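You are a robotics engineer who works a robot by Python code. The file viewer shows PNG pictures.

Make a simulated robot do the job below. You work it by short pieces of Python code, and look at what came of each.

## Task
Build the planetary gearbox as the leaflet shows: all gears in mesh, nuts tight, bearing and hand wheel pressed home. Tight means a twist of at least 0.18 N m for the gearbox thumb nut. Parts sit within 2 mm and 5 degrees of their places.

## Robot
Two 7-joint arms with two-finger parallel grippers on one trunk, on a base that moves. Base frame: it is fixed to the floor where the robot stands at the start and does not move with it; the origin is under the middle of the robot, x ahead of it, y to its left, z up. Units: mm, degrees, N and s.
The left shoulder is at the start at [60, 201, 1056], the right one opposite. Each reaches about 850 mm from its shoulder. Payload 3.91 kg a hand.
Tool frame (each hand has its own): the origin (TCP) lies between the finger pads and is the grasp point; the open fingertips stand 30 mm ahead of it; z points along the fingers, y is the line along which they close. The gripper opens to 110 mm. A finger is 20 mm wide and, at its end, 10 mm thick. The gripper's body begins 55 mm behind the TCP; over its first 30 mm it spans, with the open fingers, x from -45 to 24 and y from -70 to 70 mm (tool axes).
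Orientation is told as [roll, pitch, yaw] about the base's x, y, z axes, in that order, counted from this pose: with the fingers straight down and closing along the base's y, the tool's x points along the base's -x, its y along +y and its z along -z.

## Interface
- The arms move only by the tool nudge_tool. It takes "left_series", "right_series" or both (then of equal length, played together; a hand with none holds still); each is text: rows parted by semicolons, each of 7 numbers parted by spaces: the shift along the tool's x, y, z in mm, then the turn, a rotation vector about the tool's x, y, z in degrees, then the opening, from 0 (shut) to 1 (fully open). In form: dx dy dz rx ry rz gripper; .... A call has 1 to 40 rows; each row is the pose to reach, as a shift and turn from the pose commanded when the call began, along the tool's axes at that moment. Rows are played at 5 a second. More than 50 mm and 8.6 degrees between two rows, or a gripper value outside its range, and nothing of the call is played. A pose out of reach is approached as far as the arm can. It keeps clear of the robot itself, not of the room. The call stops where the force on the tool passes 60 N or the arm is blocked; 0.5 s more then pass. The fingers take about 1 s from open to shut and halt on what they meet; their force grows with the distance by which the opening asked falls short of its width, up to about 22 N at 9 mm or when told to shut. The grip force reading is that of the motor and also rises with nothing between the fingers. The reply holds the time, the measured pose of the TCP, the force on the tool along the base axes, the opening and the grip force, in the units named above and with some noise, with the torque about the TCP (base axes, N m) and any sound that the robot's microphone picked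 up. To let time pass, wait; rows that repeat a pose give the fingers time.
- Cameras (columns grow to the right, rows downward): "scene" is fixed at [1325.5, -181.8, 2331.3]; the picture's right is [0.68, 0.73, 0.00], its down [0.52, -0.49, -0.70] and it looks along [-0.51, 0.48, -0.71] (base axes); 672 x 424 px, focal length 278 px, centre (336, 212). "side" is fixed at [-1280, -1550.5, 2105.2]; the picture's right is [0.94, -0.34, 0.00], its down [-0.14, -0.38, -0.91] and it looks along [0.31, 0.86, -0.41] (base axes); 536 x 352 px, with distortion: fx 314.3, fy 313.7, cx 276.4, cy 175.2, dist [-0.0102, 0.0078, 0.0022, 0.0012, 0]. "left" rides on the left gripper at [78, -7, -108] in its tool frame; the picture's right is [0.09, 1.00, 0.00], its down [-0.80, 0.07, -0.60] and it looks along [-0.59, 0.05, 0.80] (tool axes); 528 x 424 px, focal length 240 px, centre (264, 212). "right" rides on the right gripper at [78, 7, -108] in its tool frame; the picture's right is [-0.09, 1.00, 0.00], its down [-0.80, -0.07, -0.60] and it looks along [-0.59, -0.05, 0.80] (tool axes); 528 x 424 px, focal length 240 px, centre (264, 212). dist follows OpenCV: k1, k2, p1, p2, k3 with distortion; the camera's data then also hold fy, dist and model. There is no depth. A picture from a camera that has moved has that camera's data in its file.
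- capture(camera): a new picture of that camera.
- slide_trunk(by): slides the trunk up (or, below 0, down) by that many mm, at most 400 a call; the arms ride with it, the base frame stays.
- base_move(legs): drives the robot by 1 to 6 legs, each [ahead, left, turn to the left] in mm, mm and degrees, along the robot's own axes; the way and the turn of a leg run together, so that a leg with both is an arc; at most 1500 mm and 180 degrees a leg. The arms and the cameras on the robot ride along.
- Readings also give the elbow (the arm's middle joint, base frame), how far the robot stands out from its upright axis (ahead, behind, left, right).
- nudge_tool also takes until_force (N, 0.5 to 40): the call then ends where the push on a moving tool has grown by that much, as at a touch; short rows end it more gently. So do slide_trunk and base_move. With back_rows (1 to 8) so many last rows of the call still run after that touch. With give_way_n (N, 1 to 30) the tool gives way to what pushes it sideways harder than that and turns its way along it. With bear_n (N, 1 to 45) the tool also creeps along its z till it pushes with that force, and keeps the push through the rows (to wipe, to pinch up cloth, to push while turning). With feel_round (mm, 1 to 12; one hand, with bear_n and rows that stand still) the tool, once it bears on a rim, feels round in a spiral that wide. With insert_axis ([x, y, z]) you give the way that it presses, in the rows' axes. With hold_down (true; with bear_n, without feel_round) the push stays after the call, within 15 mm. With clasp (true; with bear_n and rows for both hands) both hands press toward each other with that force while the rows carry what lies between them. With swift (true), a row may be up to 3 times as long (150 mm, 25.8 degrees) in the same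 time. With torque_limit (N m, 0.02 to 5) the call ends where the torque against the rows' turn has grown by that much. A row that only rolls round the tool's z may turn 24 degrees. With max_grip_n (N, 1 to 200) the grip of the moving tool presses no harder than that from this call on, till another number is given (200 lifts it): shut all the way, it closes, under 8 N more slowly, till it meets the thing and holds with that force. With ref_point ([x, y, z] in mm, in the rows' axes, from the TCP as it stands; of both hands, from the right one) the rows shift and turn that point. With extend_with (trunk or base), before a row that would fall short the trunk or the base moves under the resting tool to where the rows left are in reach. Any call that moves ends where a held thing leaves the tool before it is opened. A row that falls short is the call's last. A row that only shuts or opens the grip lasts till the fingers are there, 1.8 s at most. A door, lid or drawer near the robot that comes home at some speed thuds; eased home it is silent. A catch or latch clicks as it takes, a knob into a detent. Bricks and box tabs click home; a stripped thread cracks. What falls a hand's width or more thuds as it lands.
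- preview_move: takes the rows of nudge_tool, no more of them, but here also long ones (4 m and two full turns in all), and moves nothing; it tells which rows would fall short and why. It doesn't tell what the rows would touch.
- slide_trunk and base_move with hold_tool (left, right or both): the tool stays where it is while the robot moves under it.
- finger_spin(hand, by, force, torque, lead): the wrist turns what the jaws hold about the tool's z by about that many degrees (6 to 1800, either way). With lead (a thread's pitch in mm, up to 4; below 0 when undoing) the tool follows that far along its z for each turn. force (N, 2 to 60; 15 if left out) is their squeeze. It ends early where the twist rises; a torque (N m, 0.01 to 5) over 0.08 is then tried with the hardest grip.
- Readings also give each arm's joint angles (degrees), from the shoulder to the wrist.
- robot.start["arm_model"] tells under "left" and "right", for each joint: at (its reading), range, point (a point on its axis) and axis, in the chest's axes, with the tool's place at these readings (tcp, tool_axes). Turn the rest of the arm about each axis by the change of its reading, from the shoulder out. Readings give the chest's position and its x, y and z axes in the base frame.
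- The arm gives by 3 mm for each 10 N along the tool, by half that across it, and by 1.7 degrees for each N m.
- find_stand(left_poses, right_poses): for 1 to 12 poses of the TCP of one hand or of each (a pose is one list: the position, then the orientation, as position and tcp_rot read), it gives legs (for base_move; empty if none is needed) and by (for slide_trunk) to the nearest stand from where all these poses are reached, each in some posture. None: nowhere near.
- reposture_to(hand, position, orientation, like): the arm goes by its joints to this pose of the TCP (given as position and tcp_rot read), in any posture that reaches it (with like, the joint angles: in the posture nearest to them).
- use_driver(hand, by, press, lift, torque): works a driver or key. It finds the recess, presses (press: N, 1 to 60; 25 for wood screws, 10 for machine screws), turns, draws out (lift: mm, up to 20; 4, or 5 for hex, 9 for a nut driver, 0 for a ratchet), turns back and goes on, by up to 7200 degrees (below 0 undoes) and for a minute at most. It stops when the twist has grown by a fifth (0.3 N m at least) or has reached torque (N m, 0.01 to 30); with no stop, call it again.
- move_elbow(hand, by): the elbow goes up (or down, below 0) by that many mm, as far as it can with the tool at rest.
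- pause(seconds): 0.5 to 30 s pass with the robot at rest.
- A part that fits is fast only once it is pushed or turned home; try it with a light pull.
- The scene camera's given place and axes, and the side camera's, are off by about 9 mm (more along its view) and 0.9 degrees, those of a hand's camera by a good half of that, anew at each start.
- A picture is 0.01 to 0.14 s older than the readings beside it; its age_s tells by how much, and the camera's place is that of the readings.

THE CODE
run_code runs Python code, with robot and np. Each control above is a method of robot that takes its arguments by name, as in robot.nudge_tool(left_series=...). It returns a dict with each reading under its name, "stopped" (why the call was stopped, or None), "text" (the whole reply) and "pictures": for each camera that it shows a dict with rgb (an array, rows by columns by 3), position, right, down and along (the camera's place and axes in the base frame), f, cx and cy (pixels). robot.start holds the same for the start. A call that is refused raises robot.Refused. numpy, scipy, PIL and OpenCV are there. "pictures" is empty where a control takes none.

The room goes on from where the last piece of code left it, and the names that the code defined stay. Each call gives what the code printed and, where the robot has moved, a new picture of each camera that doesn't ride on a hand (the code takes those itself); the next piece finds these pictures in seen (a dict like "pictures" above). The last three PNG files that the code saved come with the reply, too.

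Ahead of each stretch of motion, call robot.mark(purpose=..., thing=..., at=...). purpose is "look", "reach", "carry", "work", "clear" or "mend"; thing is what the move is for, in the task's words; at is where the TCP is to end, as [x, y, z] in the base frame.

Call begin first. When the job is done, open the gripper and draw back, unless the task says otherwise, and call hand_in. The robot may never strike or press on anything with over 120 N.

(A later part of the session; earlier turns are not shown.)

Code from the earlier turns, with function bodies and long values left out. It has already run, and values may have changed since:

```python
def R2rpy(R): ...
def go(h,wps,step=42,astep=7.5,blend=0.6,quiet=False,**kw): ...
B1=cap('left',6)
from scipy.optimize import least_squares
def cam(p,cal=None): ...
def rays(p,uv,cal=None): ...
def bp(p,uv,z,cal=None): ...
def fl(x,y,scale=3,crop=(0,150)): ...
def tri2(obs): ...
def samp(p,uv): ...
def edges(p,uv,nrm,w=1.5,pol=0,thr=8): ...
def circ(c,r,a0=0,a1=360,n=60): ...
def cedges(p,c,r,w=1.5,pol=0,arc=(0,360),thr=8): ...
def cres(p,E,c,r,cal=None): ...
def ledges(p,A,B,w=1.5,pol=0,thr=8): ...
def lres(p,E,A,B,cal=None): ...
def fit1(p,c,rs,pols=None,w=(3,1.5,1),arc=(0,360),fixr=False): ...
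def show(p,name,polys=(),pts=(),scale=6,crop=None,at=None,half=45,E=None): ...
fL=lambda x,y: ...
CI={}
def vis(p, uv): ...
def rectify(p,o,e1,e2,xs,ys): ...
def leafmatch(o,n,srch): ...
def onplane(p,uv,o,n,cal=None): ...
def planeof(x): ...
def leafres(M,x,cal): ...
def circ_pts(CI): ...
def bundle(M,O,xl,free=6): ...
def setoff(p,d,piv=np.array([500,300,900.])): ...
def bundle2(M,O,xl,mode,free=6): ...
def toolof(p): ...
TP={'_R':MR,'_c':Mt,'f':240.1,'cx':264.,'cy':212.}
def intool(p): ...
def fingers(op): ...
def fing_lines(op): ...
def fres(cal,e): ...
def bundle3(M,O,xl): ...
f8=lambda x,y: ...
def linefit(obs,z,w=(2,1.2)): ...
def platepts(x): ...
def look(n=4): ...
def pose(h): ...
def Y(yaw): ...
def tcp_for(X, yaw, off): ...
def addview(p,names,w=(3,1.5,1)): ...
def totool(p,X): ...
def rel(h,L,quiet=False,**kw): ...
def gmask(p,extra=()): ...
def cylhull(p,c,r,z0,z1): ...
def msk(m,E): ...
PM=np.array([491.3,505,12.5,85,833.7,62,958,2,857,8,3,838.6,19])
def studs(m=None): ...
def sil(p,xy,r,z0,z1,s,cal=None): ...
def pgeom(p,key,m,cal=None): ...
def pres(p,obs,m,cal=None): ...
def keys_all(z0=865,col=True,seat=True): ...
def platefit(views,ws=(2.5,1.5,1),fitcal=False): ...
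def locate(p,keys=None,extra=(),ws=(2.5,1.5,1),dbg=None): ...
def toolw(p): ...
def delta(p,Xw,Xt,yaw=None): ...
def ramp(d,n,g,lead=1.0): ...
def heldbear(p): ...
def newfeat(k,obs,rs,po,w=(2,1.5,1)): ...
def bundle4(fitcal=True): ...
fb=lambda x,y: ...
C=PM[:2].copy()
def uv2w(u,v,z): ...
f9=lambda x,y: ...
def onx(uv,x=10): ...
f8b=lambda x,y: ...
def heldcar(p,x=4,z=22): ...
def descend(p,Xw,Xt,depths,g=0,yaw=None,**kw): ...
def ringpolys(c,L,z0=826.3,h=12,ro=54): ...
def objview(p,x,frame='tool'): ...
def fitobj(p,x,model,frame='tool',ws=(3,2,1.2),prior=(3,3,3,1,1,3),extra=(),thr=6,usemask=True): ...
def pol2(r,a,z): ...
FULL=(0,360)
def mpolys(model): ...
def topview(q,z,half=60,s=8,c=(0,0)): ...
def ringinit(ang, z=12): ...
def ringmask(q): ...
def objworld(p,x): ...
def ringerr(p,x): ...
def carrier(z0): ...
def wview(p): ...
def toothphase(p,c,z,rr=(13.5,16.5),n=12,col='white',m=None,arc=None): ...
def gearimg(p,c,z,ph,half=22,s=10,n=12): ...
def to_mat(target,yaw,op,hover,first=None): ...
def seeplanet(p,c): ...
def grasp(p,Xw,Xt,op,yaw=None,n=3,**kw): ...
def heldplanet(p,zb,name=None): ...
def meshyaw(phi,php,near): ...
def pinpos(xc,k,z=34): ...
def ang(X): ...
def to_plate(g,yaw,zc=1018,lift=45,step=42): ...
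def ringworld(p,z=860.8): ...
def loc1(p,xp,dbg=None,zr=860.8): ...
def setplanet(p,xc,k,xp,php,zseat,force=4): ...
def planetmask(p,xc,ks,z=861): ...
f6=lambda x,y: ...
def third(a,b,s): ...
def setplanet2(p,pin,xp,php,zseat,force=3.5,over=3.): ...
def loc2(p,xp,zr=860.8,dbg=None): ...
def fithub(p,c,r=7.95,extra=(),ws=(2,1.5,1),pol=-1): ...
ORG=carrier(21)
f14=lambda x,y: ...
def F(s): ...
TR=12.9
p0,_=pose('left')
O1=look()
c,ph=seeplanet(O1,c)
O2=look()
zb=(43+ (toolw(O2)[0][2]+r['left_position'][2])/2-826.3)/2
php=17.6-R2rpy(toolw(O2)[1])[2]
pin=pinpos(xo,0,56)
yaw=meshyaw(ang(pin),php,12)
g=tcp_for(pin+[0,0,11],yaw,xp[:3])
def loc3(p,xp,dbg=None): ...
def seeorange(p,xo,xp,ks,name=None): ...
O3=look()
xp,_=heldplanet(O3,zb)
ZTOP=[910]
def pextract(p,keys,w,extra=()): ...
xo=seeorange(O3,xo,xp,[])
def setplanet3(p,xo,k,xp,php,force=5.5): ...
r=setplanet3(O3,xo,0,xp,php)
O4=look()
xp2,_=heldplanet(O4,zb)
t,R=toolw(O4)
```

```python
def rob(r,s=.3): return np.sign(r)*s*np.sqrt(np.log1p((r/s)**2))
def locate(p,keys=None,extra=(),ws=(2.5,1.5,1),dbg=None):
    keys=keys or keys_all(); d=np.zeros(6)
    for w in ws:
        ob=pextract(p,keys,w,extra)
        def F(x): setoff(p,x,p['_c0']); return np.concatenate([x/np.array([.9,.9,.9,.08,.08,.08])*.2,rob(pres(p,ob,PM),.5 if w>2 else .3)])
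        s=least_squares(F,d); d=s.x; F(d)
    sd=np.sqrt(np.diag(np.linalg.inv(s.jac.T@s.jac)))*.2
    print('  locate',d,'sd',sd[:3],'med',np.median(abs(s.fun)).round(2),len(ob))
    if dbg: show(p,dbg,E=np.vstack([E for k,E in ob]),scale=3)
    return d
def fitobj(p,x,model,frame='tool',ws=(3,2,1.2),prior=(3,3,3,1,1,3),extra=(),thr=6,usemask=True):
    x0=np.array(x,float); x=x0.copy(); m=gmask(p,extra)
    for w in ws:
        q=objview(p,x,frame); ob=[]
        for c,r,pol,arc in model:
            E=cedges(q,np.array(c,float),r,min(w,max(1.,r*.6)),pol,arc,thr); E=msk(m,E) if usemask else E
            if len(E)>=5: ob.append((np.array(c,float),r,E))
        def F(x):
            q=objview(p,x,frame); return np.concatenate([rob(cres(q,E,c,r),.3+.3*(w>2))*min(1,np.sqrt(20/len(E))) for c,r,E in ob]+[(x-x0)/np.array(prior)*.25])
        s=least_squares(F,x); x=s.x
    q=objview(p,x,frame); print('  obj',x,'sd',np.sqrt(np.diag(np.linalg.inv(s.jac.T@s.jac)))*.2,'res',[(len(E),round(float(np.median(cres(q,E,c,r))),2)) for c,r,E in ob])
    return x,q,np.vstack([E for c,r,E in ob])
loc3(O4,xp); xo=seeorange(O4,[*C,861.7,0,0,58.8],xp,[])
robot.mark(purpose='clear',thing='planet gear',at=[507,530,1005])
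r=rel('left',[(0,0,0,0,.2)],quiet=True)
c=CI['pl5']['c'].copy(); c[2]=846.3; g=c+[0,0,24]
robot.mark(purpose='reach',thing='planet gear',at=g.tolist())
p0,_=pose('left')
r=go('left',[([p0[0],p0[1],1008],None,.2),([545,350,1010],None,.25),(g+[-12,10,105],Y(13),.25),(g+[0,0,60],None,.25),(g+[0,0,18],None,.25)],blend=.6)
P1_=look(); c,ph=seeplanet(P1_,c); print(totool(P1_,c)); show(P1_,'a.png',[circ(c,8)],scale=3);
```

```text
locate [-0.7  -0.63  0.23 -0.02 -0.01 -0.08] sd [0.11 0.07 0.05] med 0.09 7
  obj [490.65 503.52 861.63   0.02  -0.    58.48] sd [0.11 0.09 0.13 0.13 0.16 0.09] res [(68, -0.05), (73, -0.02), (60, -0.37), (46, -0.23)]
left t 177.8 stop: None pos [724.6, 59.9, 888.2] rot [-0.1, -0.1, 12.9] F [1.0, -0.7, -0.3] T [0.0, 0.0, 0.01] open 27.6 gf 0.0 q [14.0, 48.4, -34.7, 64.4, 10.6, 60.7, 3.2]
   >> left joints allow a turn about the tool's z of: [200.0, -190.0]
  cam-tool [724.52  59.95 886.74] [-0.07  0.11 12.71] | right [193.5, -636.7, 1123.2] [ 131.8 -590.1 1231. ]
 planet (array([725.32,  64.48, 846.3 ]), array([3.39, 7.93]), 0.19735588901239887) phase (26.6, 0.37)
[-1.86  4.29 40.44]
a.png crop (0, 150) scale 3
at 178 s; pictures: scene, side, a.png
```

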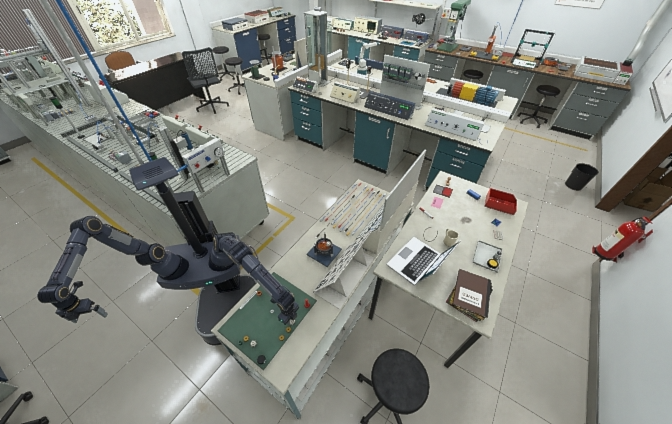

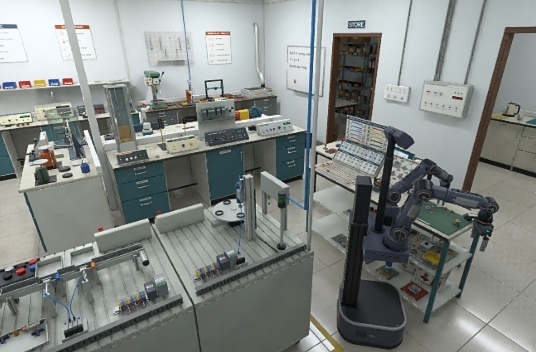

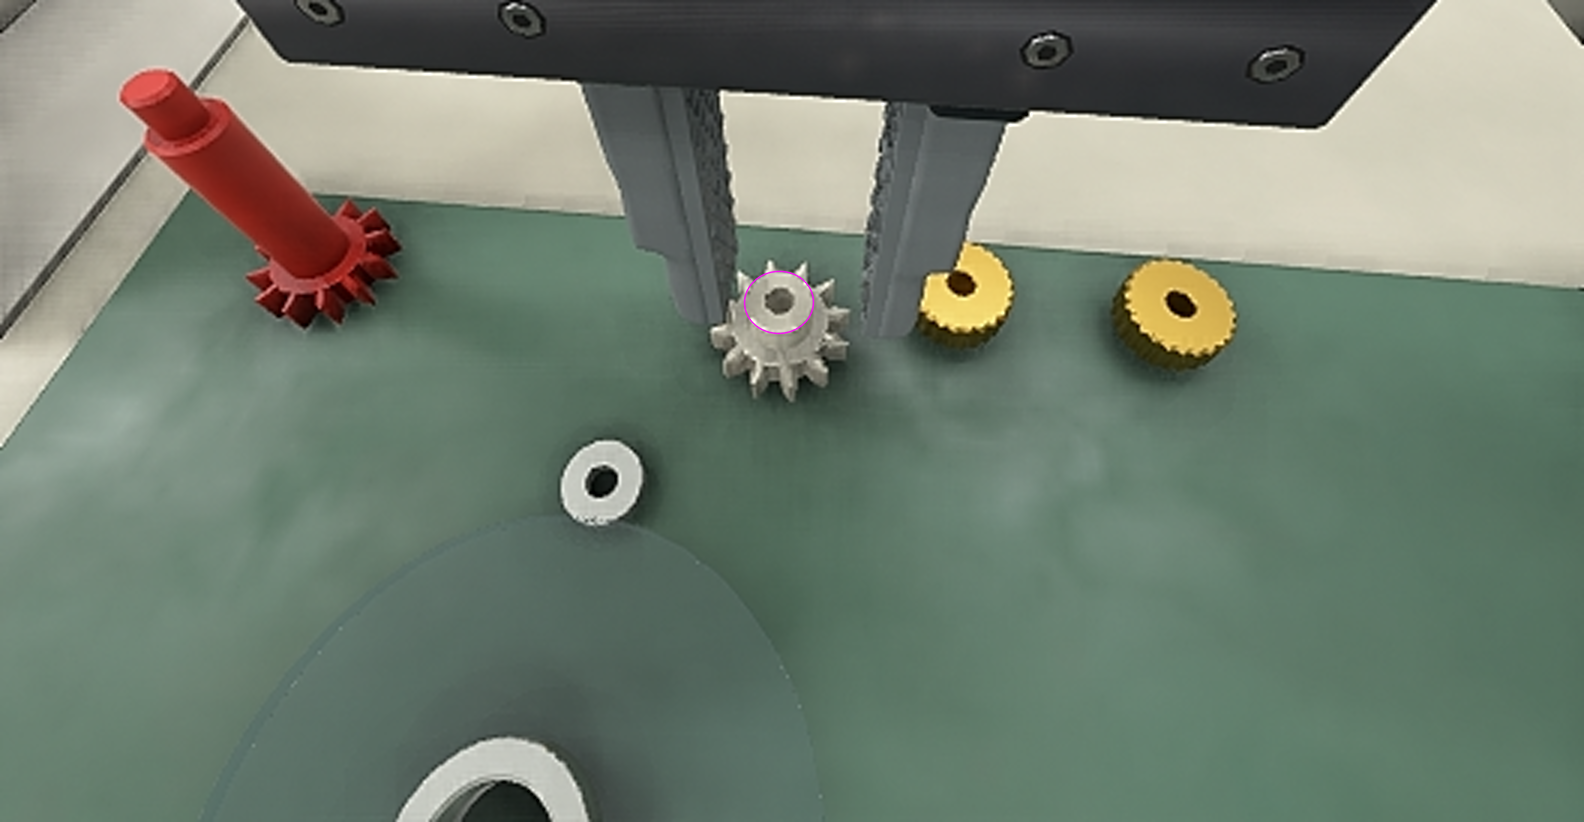

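```python
r=grasp(P1_,c,[0,0,23],.24)
P2_=look(); zb=(43+ (toolw(P2_)[0][2]+r['left_position'][2])/2-826.3)/2; print(zb)
xp,ph2=heldplanet(P2_,zb); php=26.9-R2rpy(toolw(P2_)[1])[2]; print(php)
assert 13<r['left_opening']<16.5
pin=pinpos(xo,2,56); yaw=meshyaw(xo[5]+240,php,12); g=tcp_for(pin+[0,0,11],yaw,xp[:3]); print(pin,ang(pin),yaw,g)
robot.mark(purpose='carry',thing='planet gear',at=[g[0],g[1],942])
r=to_plate(g,yaw,lift=95)
P3_=look(); loc3(P3_,xp); xp,_=heldplanet(P3_,zb); xo=seeorange(P3_,xo,xp,[0],'a.png')
t,R=toolw(P3_); print(t+R@xp[:3],pinpos(xo,2,56))
```

```text
d [-1.82  4.26 17.44 -0.07 -0.11  0.  ]
left t 179.7 stop: None pos [724.9, 65.3, 869.0] rot [0.3, -0.1, 12.8] F [0.4, 0.4, -0.5] T [0.0, -0.01, 0.0] open 15.0 gf 22.1 q [15.3, 50.1, -34.3, 64.3, 10.8, 58.7, 2.7]
   >> left joints allow a turn about the tool's z of: [200.0, -190.0]
  cam-tool [726.04  65.97 869.52] [ 0.44 -0.04 12.8 ] | right [193.7, -636.7, 1123.1] [ 132.  -590.1 1231. ]
42.979320710658385
  held [-0.44 -0.29 42.98] [3.29 7.78] phase in hand (11.8, 0.57)
14.099762944188756
[504.97 477.13 917.62] -62.58526319136164 12.640404529733132 [504.48 477.32 971.6 ]
left t 183.4 stop: None pos [503.7, 478.1, 968.8] rot [0.1, -0.1, 12.9] F [-0.6, 0.8, 0.3] T [0.02, 0.01, 0.0] open 15.0 gf 22.3 q [63.9, 34.5, -39.1, 57.4, 23.3, 74.1, -53.0]
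   >> left joints allow a turn about the tool's z of: [130.0, -240.0]
  cam-tool [503.14 477.4  968.7 ] [ 0.18 -0.05 12.66] | right [194.1, -635.3, 1123.1] [ 132.6 -589.4 1231.8]
  locate [-0.53  0.29  1.05 -0.1  -0.18  0.05] sd [0.08 0.08 0.07] med 0.08 9
  held [-0.47 -0.08 42.98] [3.36 7.73] phase in hand (10.6, 0.44)
  obj [490.82 503.79 861.47   0.08  -0.13  57.89] sd [0.14 0.13 0.2  0.18 0.2  0.16] res [(29, -0.05), (57, 0.03), (44, -0.07)]
a.png crop (138, 199) scale 6
[503.55 477.67 926.96] [504.86 477.13 917.4 ]
at 183 s; pictures: scene, side, a.png
```

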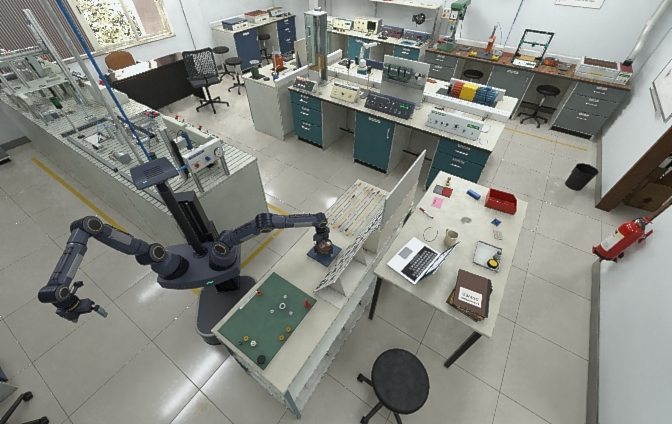

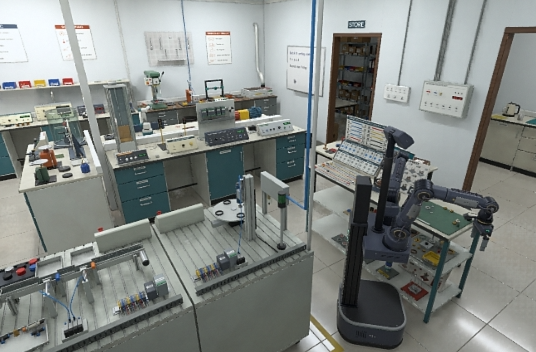

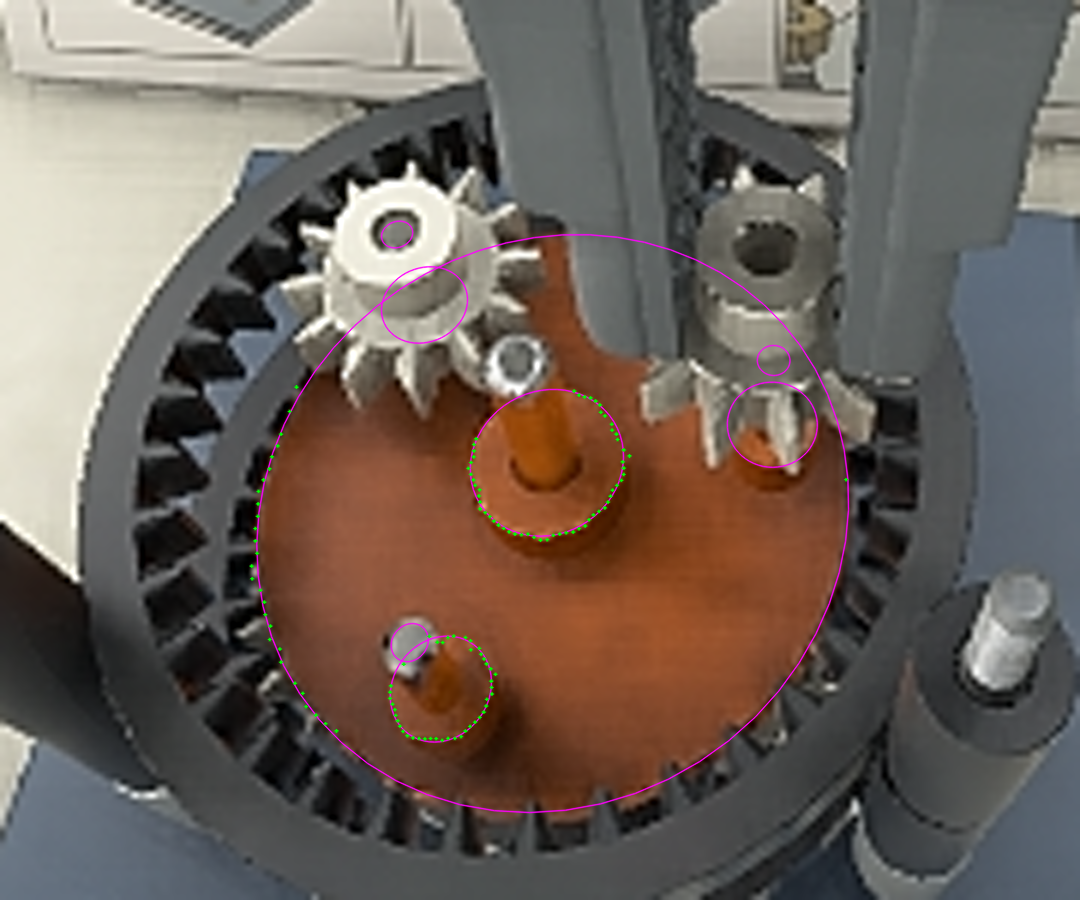

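```python
r=setplanet3(P3_,xo,2,xp,php)
P4_=look(); loc3(P4_,xp); xp2,_=heldplanet(P4_,zb); t,R=toolw(P4_); print('planet bottom',t+R@xp2[:3])
xo=seeorange(P4_,xo,xp,[0],'a.png')
```

```text
pin [504.86 477.13 917.4 ] planet [503.55 477.67 926.96] yaw 12.71418929890157 -> 13.814771814031019
  first [-1.22 -0.81  2.    0.02  0.1  -1.1   0.  ] last [-1.12 -0.84 31.97  0.02  0.1  -1.1   0.  ]
left t 186.7 stop: stopped in row 13 (left hand): the force on the tool changed by as much as was asked; the commanded pose now lies on the row's line, as far along as the tool got pos [504.8, 478.4, 941.0] rot [0.1, 0.0, 13.8] F [-0.1, 0.8, 1.2] T [-0.01, -0.06, 0.01] open 15.0 gf 22.1 q [64.3, 36.7, -38.3, 58.7, 24.2, 70.8, -52.4]
   >> left joints allow a turn about the tool's z of: [130.0, -240.0]
   >> stopped in row 13 (left hand): the force on the tool changed by as much as was asked; the commanded pose now lies on the row's line, as far along as the tool got
  cam-tool [504.2  476.81 941.05] [ 0.09 -0.1  13.71] | right [194.0, -635.3, 1123.0] [ 132.5 -589.4 1231.7]
  locate [ 1.23  0.33  1.06  0.02 -0.01  0.25] sd [0.05 0.06 0.04] med 0.09 9
  held [-0.47 -0.1  42.98] [3.38 7.75] phase in hand (11.6, 0.5)
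planet bottom [505.88 477.62 899.15]
  obj [491.28 504.24 861.38   0.15  -0.3   59.71] sd [0.13 0.14 0.21 0.17 0.18 0.15] res [(32, 0.01), (47, 0.03), (54, -0.13)]
a.png crop (132, 184) scale 6
at 187 s; pictures: scene, side, a.png
```

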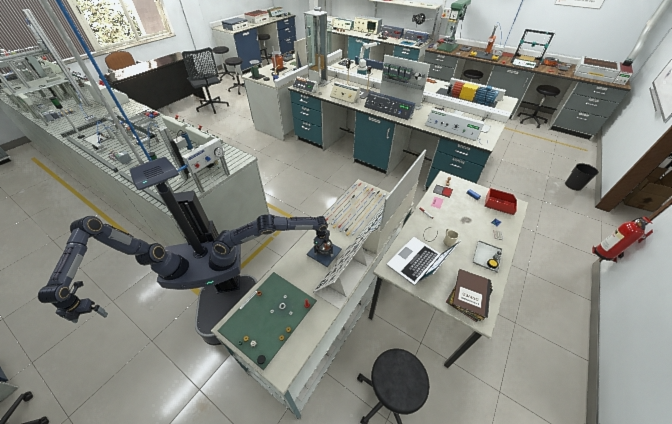

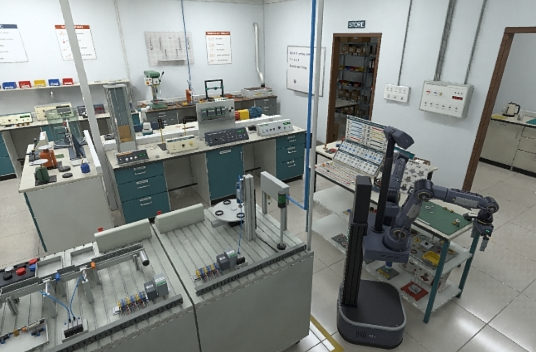

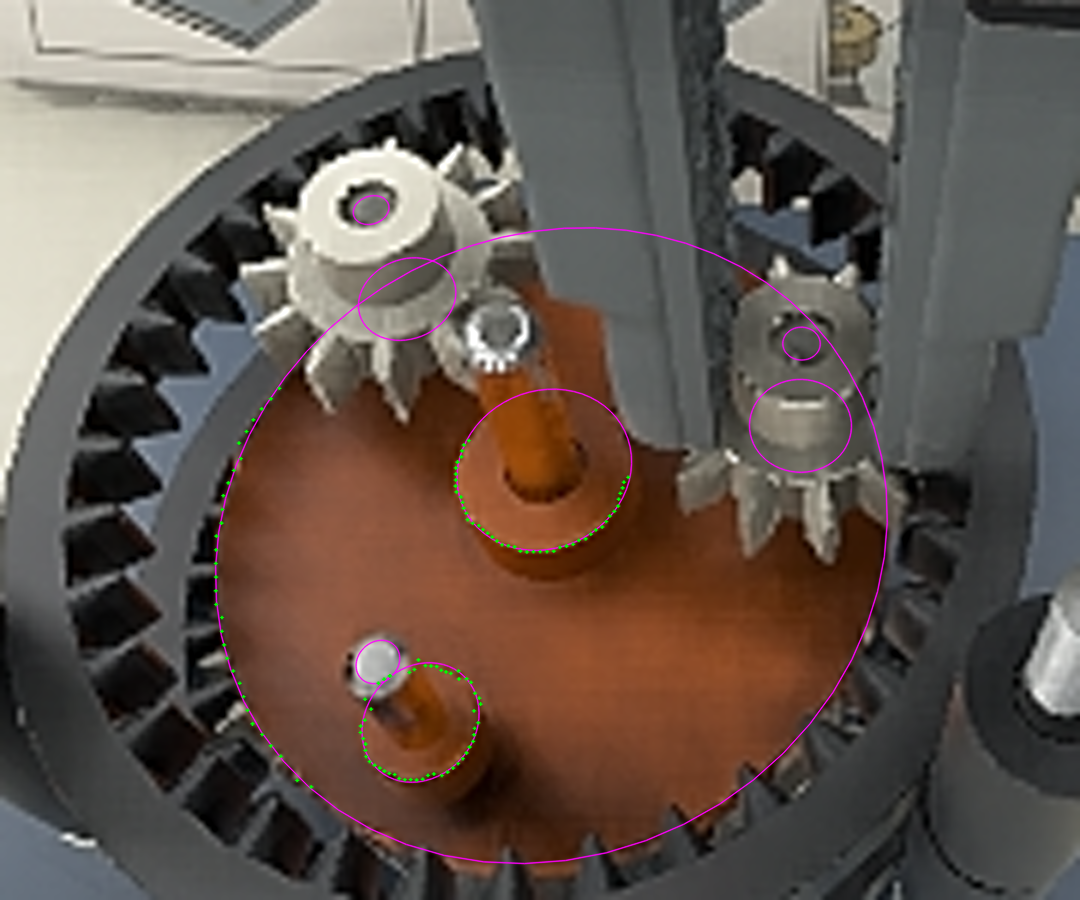

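```python
robot.mark(purpose='clear',thing='planet gear',at=[505,478,1005])
r=rel('left',[(0,0,-.5,0,.2)],quiet=True)
c=CI['pl6']['c'].copy(); c[2]=846.3; g=c+[0,0,24]
robot.mark(purpose='reach',thing='planet gear',at=g.tolist())
p0,_=pose('left')
r=go('left',[([p0[0],p0[1],1005],None,.2),([535,350,1008],None,.25),(g+[-8,20,95],Y(25),.25),(g+[0,0,55],None,.25),(g+[0,0,18],None,.25)],blend=.6)
Q1=look(); c,ph=seeplanet(Q1,c); print(totool(Q1,c)); show(Q1,'a.png',[circ(c,8)],scale=3);
```

```text
left t 192.7 stop: None pos [681.3, -150.3, 889.4] rot [0.1, 0.1, 24.9] F [0.4, 0.4, 0.5] T [0.01, 0.01, -0.04] open 26.7 gf 0.0 q [-7.1, 53.0, -31.3, 68.9, 5.8, 58.3, 40.5]
   >> left joints allow a turn about the tool's z of: [240.0, -150.0]
  cam-tool [ 681.2  -150.3   889.01] [ 0.2   0.08 24.9 ] | right [192.9, -635.4, 1122.0] [ 131.5 -590.4 1231. ]
 planet (array([ 678.97, -149.03,  846.3 ]), array([3.37, 7.87]), 0.2646415036553871) phase (17.8, 0.36)
[ 1.43  1.95 42.72]
a.png crop (0, 150) scale 3
at 193 s; pictures: scene, side, a.png
```

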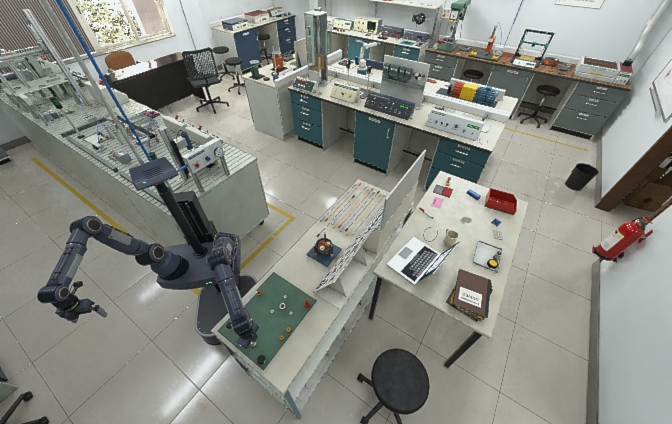

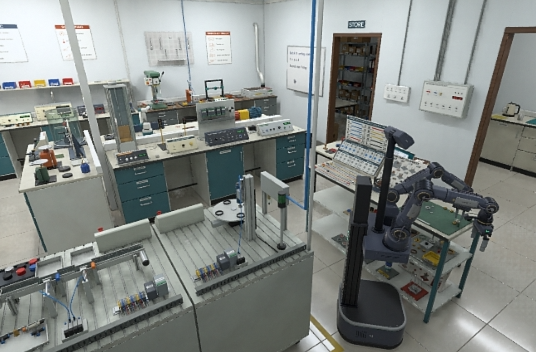

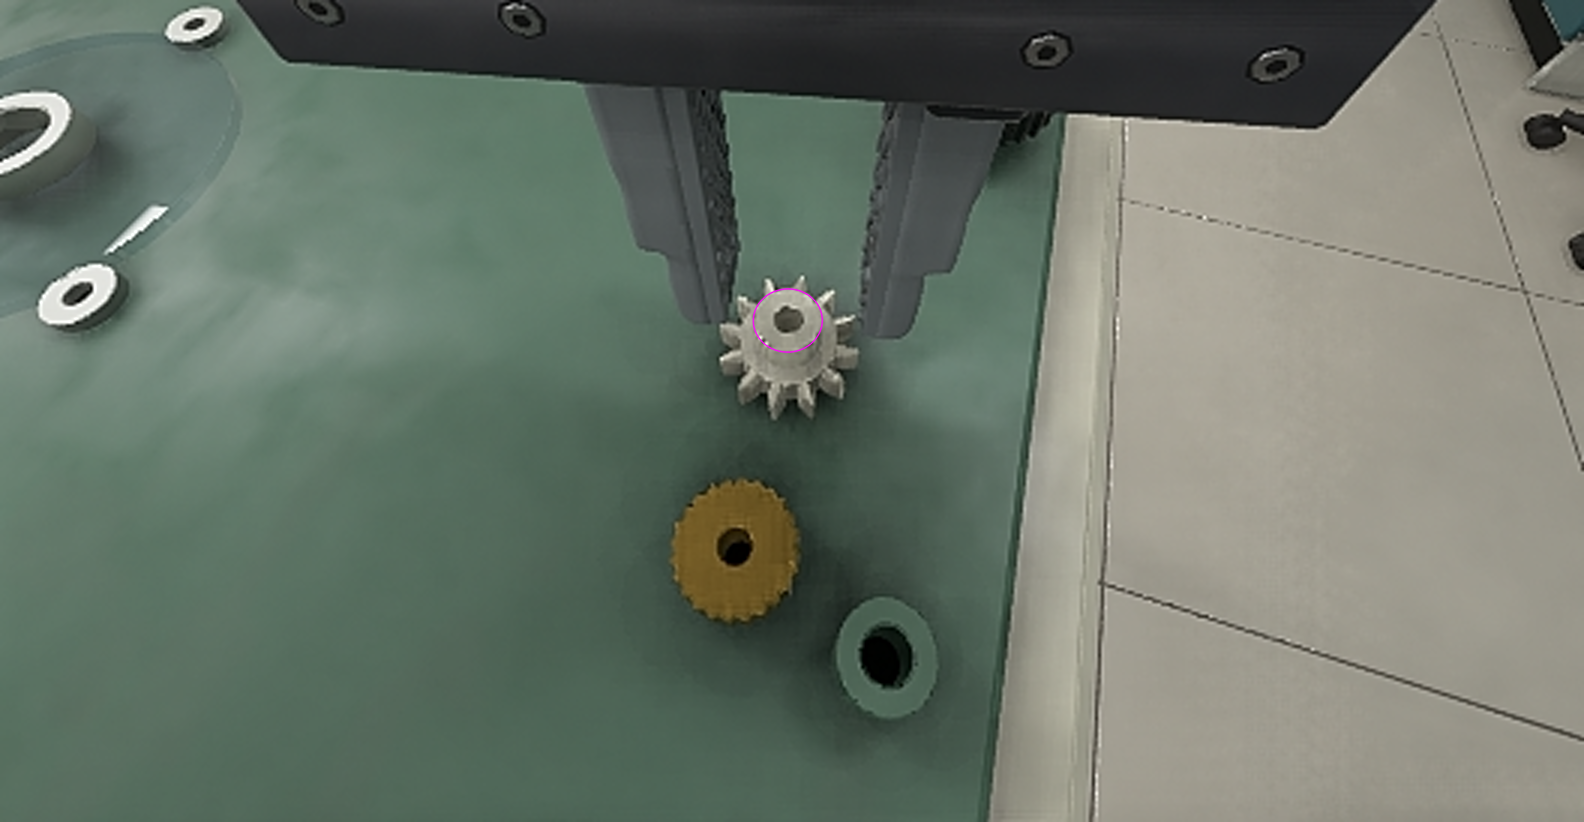

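```python
r=grasp(Q1,c,[0,0,23],.24)
Q2=look(); zb=(43+ (toolw(Q2)[0][2]+r['left_position'][2])/2-826.3)/2; print(zb)
xp,ph2=heldplanet(Q2,zb); php=18.0-R2rpy(toolw(Q2)[1])[2]; print(php)
assert 13<r['left_opening']<16.5
pin=pinpos(xo,1,56); yaw=meshyaw(xo[5]+120,php,30); g=tcp_for(pin+[0,0,11],yaw,xp[:3]); print(pin,ang(pin),yaw,g)
robot.mark(purpose='carry',thing='planet gear',at=[g[0],g[1],942])
r=to_plate(g,yaw,lift=60)
Q3=look(); loc3(Q3,xp); xp,_=heldplanet(Q3,zb)
hA=fithub(Q3,pinpos(xo,0,57.2)); hC=fithub(Q3,pinpos(xo,2,57.2)); print(hA,hC,np.linalg.norm(hA[0]-hC[0]))
pin=np.array([*third(hA[0],hC[0],-1),917.6]); t,R=toolw(Q3); print(t+R@xp[:3],pin)
show(Q3,'a.png',[circ(hA[0],8),circ(hC[0],8),circ(pin,2),circ([*pin[:2],898.5],6),circ([*pin[:2],888.5],6)],at=[*C,905],half=(100,85),scale=6);
```

```text
d [ 1.47  2.03 19.72  0.2  -0.08 -0.  ]
left t 194.6 stop: None pos [678.2, -149.9, 869.6] rot [-0.1, -0.1, 24.9] F [1.8, -0.2, 0.1] T [0.03, 0.01, 0.0] open 14.9 gf 21.8 q [-6.5, 54.1, -30.8, 70.6, 6.2, 55.2, 40.2]
   >> left joints allow a turn about the tool's z of: [240.0, -160.0]
  cam-tool [ 677.14 -149.99  869.77] [-0.11  0.02 24.8 ] | right [192.9, -635.4, 1122.0] [ 131.5 -590.3 1231. ]
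43.191445612520624
  held [-1.36 -0.3  43.19] [3.39 7.76] phase in hand (21.8, 0.31)
-6.796244256584341
[461.26 504.06 917.37] -179.3980886351034 31.084149214420563 [459.94 503.61 971.56]
left t 199.9 stop: None pos [455.1, 502.4, 969.9] rot [-0.1, 0.2, 31.3] F [-0.1, 0.6, 0.2] T [0.01, 0.0, 0.01] open 14.9 gf 22.0 q [67.1, 35.0, -44.8, 58.6, 28.9, 75.3, -42.8]
   >> left joints allow a turn about the tool's z of: [140.0, -230.0]
  cam-tool [455.38 501.56 970.03] [-0.1   0.19 31.3 ] | right [193.8, -636.3, 1124.1] [ 130.7 -590.2 1231.9]
  locate [ 0.92  0.81  0.38 -0.06  0.    0.03] sd [0.13 0.11 0.1 ] med 0.07 6
  held [-1.34 -0.04 43.19] [3.26 7.87] phase in hand (19.4, 0.3)
(array([506.23, 529.89, 918.74]), 28, 0.12) (array([505.75, 477.71, 918.43]), 31, 0.22) 52.18376034741142
[457.35 502.76 927.16] [460.99 504.21 917.6 ]
a.png crop (187, 150) scale 6
at 200 s; pictures: scene, side, a.png
```

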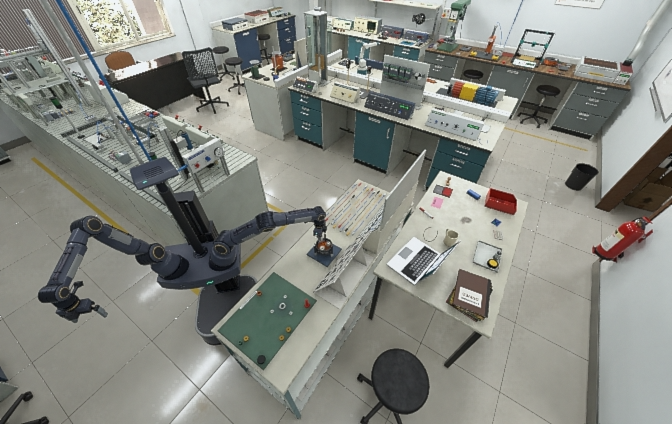

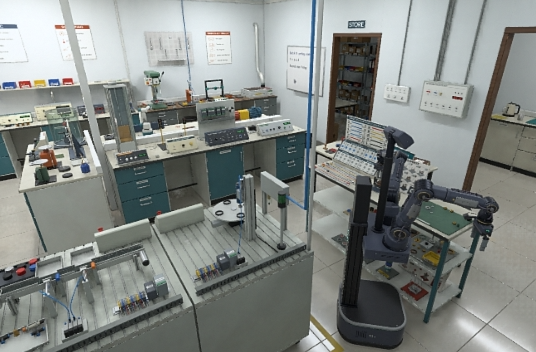

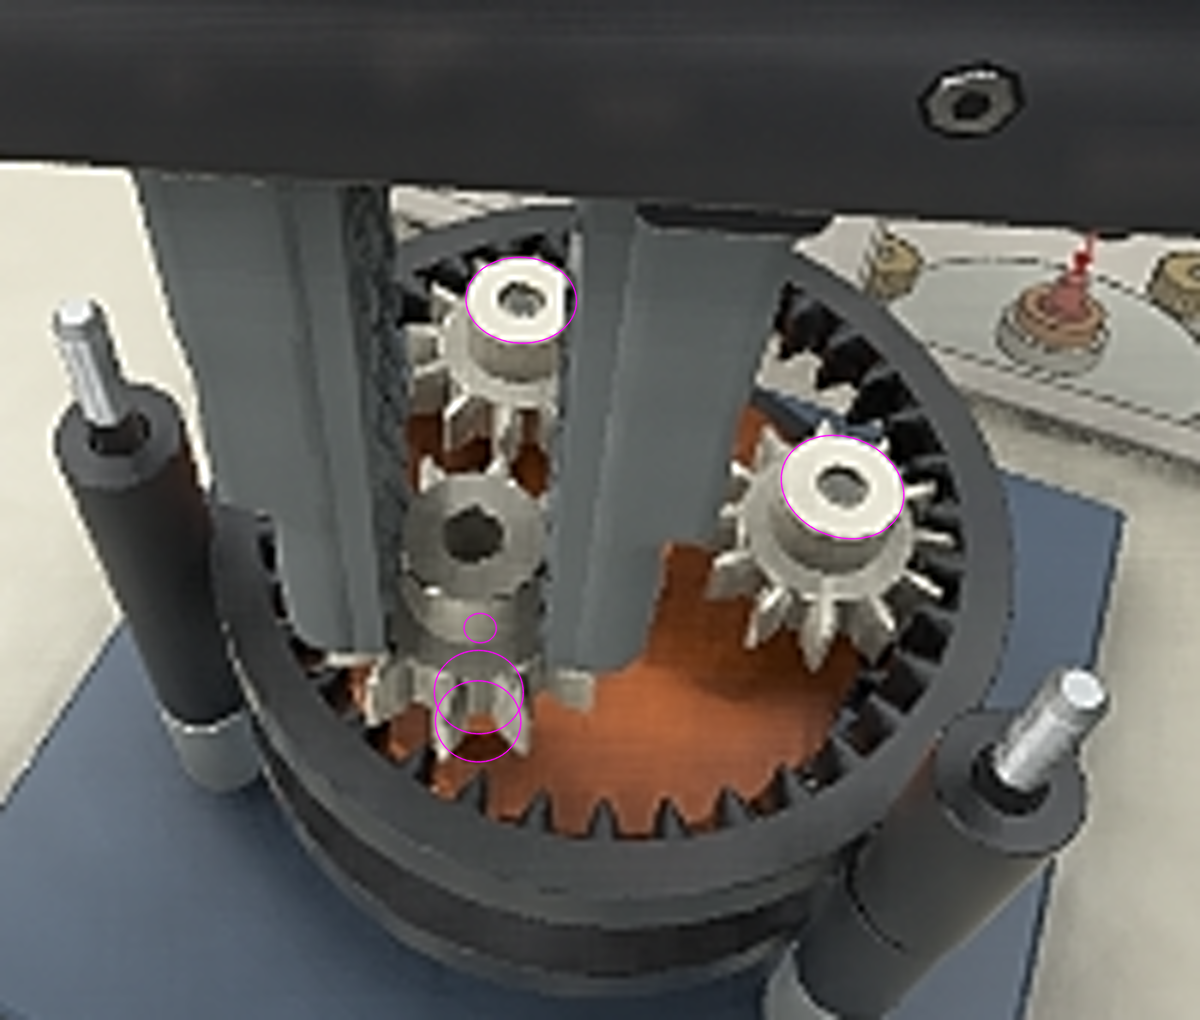

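```python
yaw=meshyaw(179.5,php,31)
r=descend(Q3,pin,xp[:3],[2.5,5,6.5],yaw=yaw)
Q4=look(); loc3(Q4,xp)
hA=fithub(Q4,hA[0]); hC=fithub(Q4,hC[0]); pin=np.array([*third(hA[0],hC[0],-1),917.6]); t,R=toolw(Q4); b=t+R@xp[:3]; print(hA,hC,b,pin)
h=b[2]-898.5
r=descend(Q4,pin,xp[:3],[.7,1.8,3]+list(np.linspace(4.5,h+3.5,9)),yaw=yaw,until_force=5.5)
Q5=look(); loc3(Q5,xp); xp2,_=heldplanet(Q5,zb); t,R=toolw(Q5); print('planet bottom',t+R@xp2[:3])
show(Q5,'a.png',at=[*C,905],half=(100,85),scale=6);
```

```text
first [-3.79 -0.71  2.49 -0.08 -0.11 -0.17  0.  ] last [-3.8  -0.7   6.49 -0.08 -0.11 -0.17  0.  ]
left t 200.8 stop: None pos [461.3, 504.1, 964.3] rot [-0.1, 0.2, 31.3] F [-0.4, 0.1, 0.4] T [0.01, -0.02, -0.02] open 14.9 gf 21.8 q [67.5, 36.1, -44.4, 57.7, 29.3, 75.1, -42.4]
   >> left joints allow a turn about the tool's z of: [140.0, -230.0]
  cam-tool [459.93 504.47 963.89] [ 0.03  0.31 31.23] | right [193.8, -636.3, 1124.1] [ 130.7 -590.2 1231.9]
  locate [ 0.51 -0.21  0.23 -0.1  -0.05  0.03] sd [0.1  0.11 0.09] med 0.07 7
(array([506.14, 529.53, 918.74]), 26, 0.11) (array([505.8 , 477.55, 918.43]), 34, 0.13) [461.52 504.59 920.9 ] [460.97 503.83 917.6 ]
  first [ 0.97 -0.41  0.71 -0.04 -0.16 -0.24  0.  ] last [ 0.84 -0.37 25.9  -0.04 -0.16 -0.24  0.  ]
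left t 203.8 stop: stopped in row 12 (left hand): the force on the tool changed by as much as was asked; the commanded pose now lies on the row's line, as far along as the tool got pos [461.4, 503.3, 941.7] rot [0.1, -0.1, 31.9] F [0.1, 0.0, 0.2] T [-0.01, 0.03, -0.01] open 14.9 gf 22.1 q [67.4, 37.3, -43.8, 59.8, 29.9, 71.6, -42.6]
   >> left joints allow a turn about the tool's z of: [140.0, -230.0]
   >> stopped in row 12 (left hand): the force on the tool changed by as much as was asked; the commanded pose now lies on the row's line, as far along as the tool got
  cam-tool [458.98 504.01 942.44] [ 0.13 -0.09 31.95] | right [193.8, -636.3, 1124.0] [ 130.7 -590.2 1231.9]
  locate [ 0.87 -0.25  0.04 -0.06 -0.09 -0.09] sd [0.18 0.11 0.08] med 0.07 5
  held [-1.22 -0.04 43.19] [3.38 7.89] phase in hand (22.3, 0.44)
planet bottom [461.22 504.25 899.34]
a.png crop (189, 136) scale 6
at 204 s; pictures: scene, side, a.png
```

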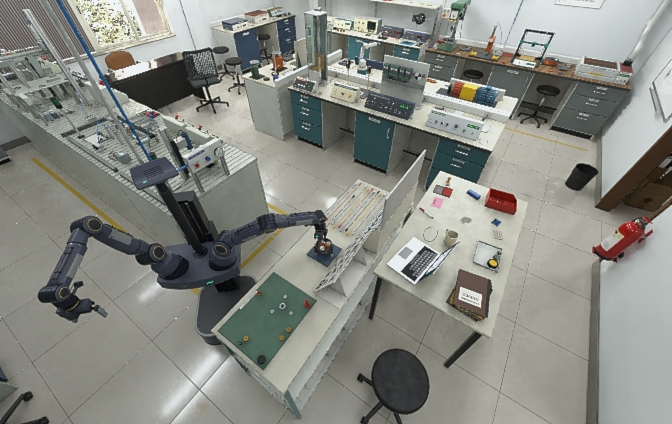

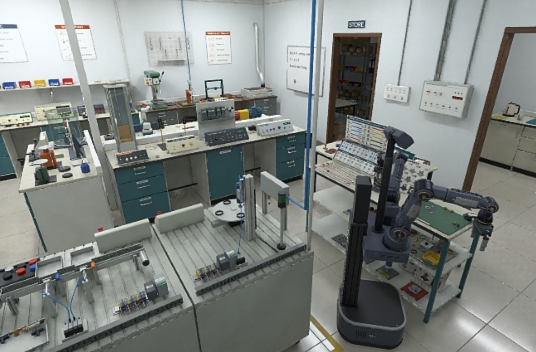

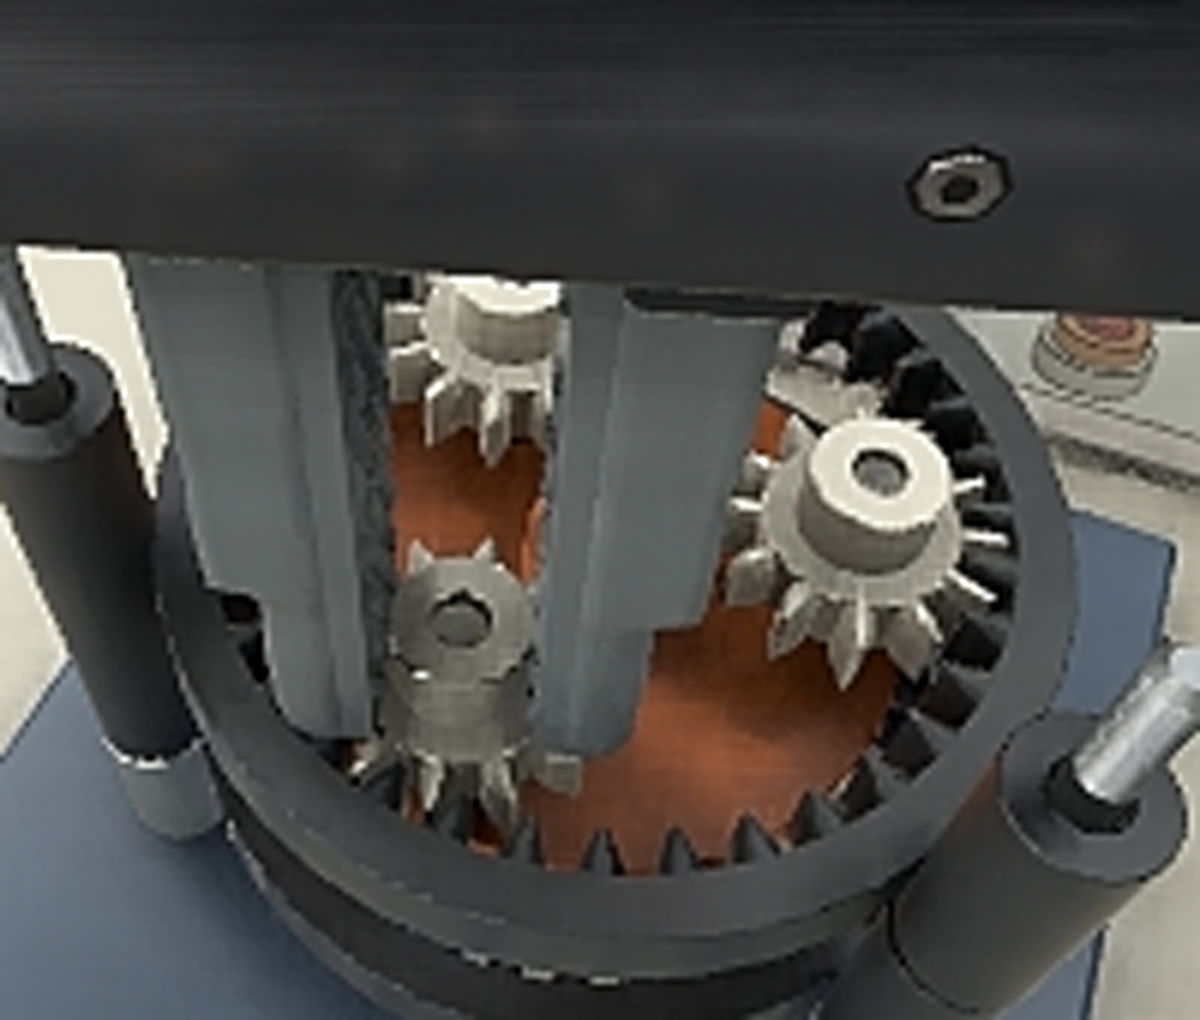

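```python
robot.mark(purpose='clear',thing='planet gear',at=[480,495,1005])
r=rel('left',[(0,0,0,0,.2)],quiet=True)
p0,_=pose('left')
r=go('left',[([p0[0],p0[1],982],None,.22),([486,497,1008],Y(22),.28)],blend=.5)
Q6=look(); locate(Q6,keys=keys_all(938,col=False,seat=False)+[('edge',2)])
hubs=[fithub(Q6,c) for c in (hA[0],[461,504,918.6],hC[0])]; print(hubs); HB=[h[0] for h in hubs]; cc=np.mean(HB,0); print(cc)
m=gmask(Q6,[cylhull(Q6,h,8.3,908.5,918.6) for h in HB]+[cylhull(Q6,C,5,898,931)])
for h in HB:
    ph=toothphase(Q6,h,908.3,col='br',m=m); phi=np.degrees(np.arctan2(*(h-cc)[1::-1])); print(phi,ph,'model psi',(3*TR-2*phi+15)%30,'sun needed',(2*phi-ph[0]+15)%30,(4*phi-3*TR)%30)
show(Q6,'a.png',[circ(h,8) for h in HB]+[circ([*C,930.8],2.6)],at=[*C,915],half=(80,70),scale=8)
RT=tri2([(O1,fl(471,185)),(P1_,fl(148,88)),(B1,fl(391,405))]); print(RT)
show(O1,'b.png',[circ(RT,5.5),circ(RT-[0,0,12],8),circ([*RT[:2],836.3],8),circ([*RT[:2],836.3],11.8)],at=RT-[0,0,40],half=(50,55),scale=10);
```

```text
left t 206.5 stop: None pos [484.9, 497.1, 1006.7] rot [0.0, 0.2, 21.7] F [0.2, 1.0, 1.3] T [0.02, -0.03, 0.01] open 30.8 gf 0.1 q [66.6, 34.2, -42.7, 51.2, 26.0, 81.6, -46.9]
   >> left joints allow a turn about the tool's z of: [130.0, -230.0]
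  cam-tool [ 484.93  497.28 1007.92] [-0.03  0.2  21.58] | right [193.9, -636.3, 1124.1] [ 130.8 -590.3 1231.9]
  locate [ 0.01 -0.14  0.87  0.   -0.01 -0.03] sd [0.11 0.11 0.1 ] med 0.09 10
[(array([506.72, 529.73, 918.74]), 22, 0.12), (array([461.48, 504.56, 918.6 ]), 56, 0.17), (array([506.07, 477.68, 918.43]), 28, 0.14)]
[491.42 503.99 918.59]
59.27749953548572 (26.9, 0.61) model psi 25.14500092902857 sun needed 16.654999070971428 18.40999814194288
178.9017956644905 (25.0, 0.57) model psi 25.896408671019003 sun needed 17.803591328980986 16.907182657961926
-60.90148012576701 (27.1, 0.51) model psi 25.502960251534034 sun needed 16.09703974846599 17.694079496931977
a.png crop (181, 201) scale 8
[706.26 184.37 897.36]
b.png crop (128, 193) scale 10
at 206 s; pictures: scene, side, a.png, b.png
```

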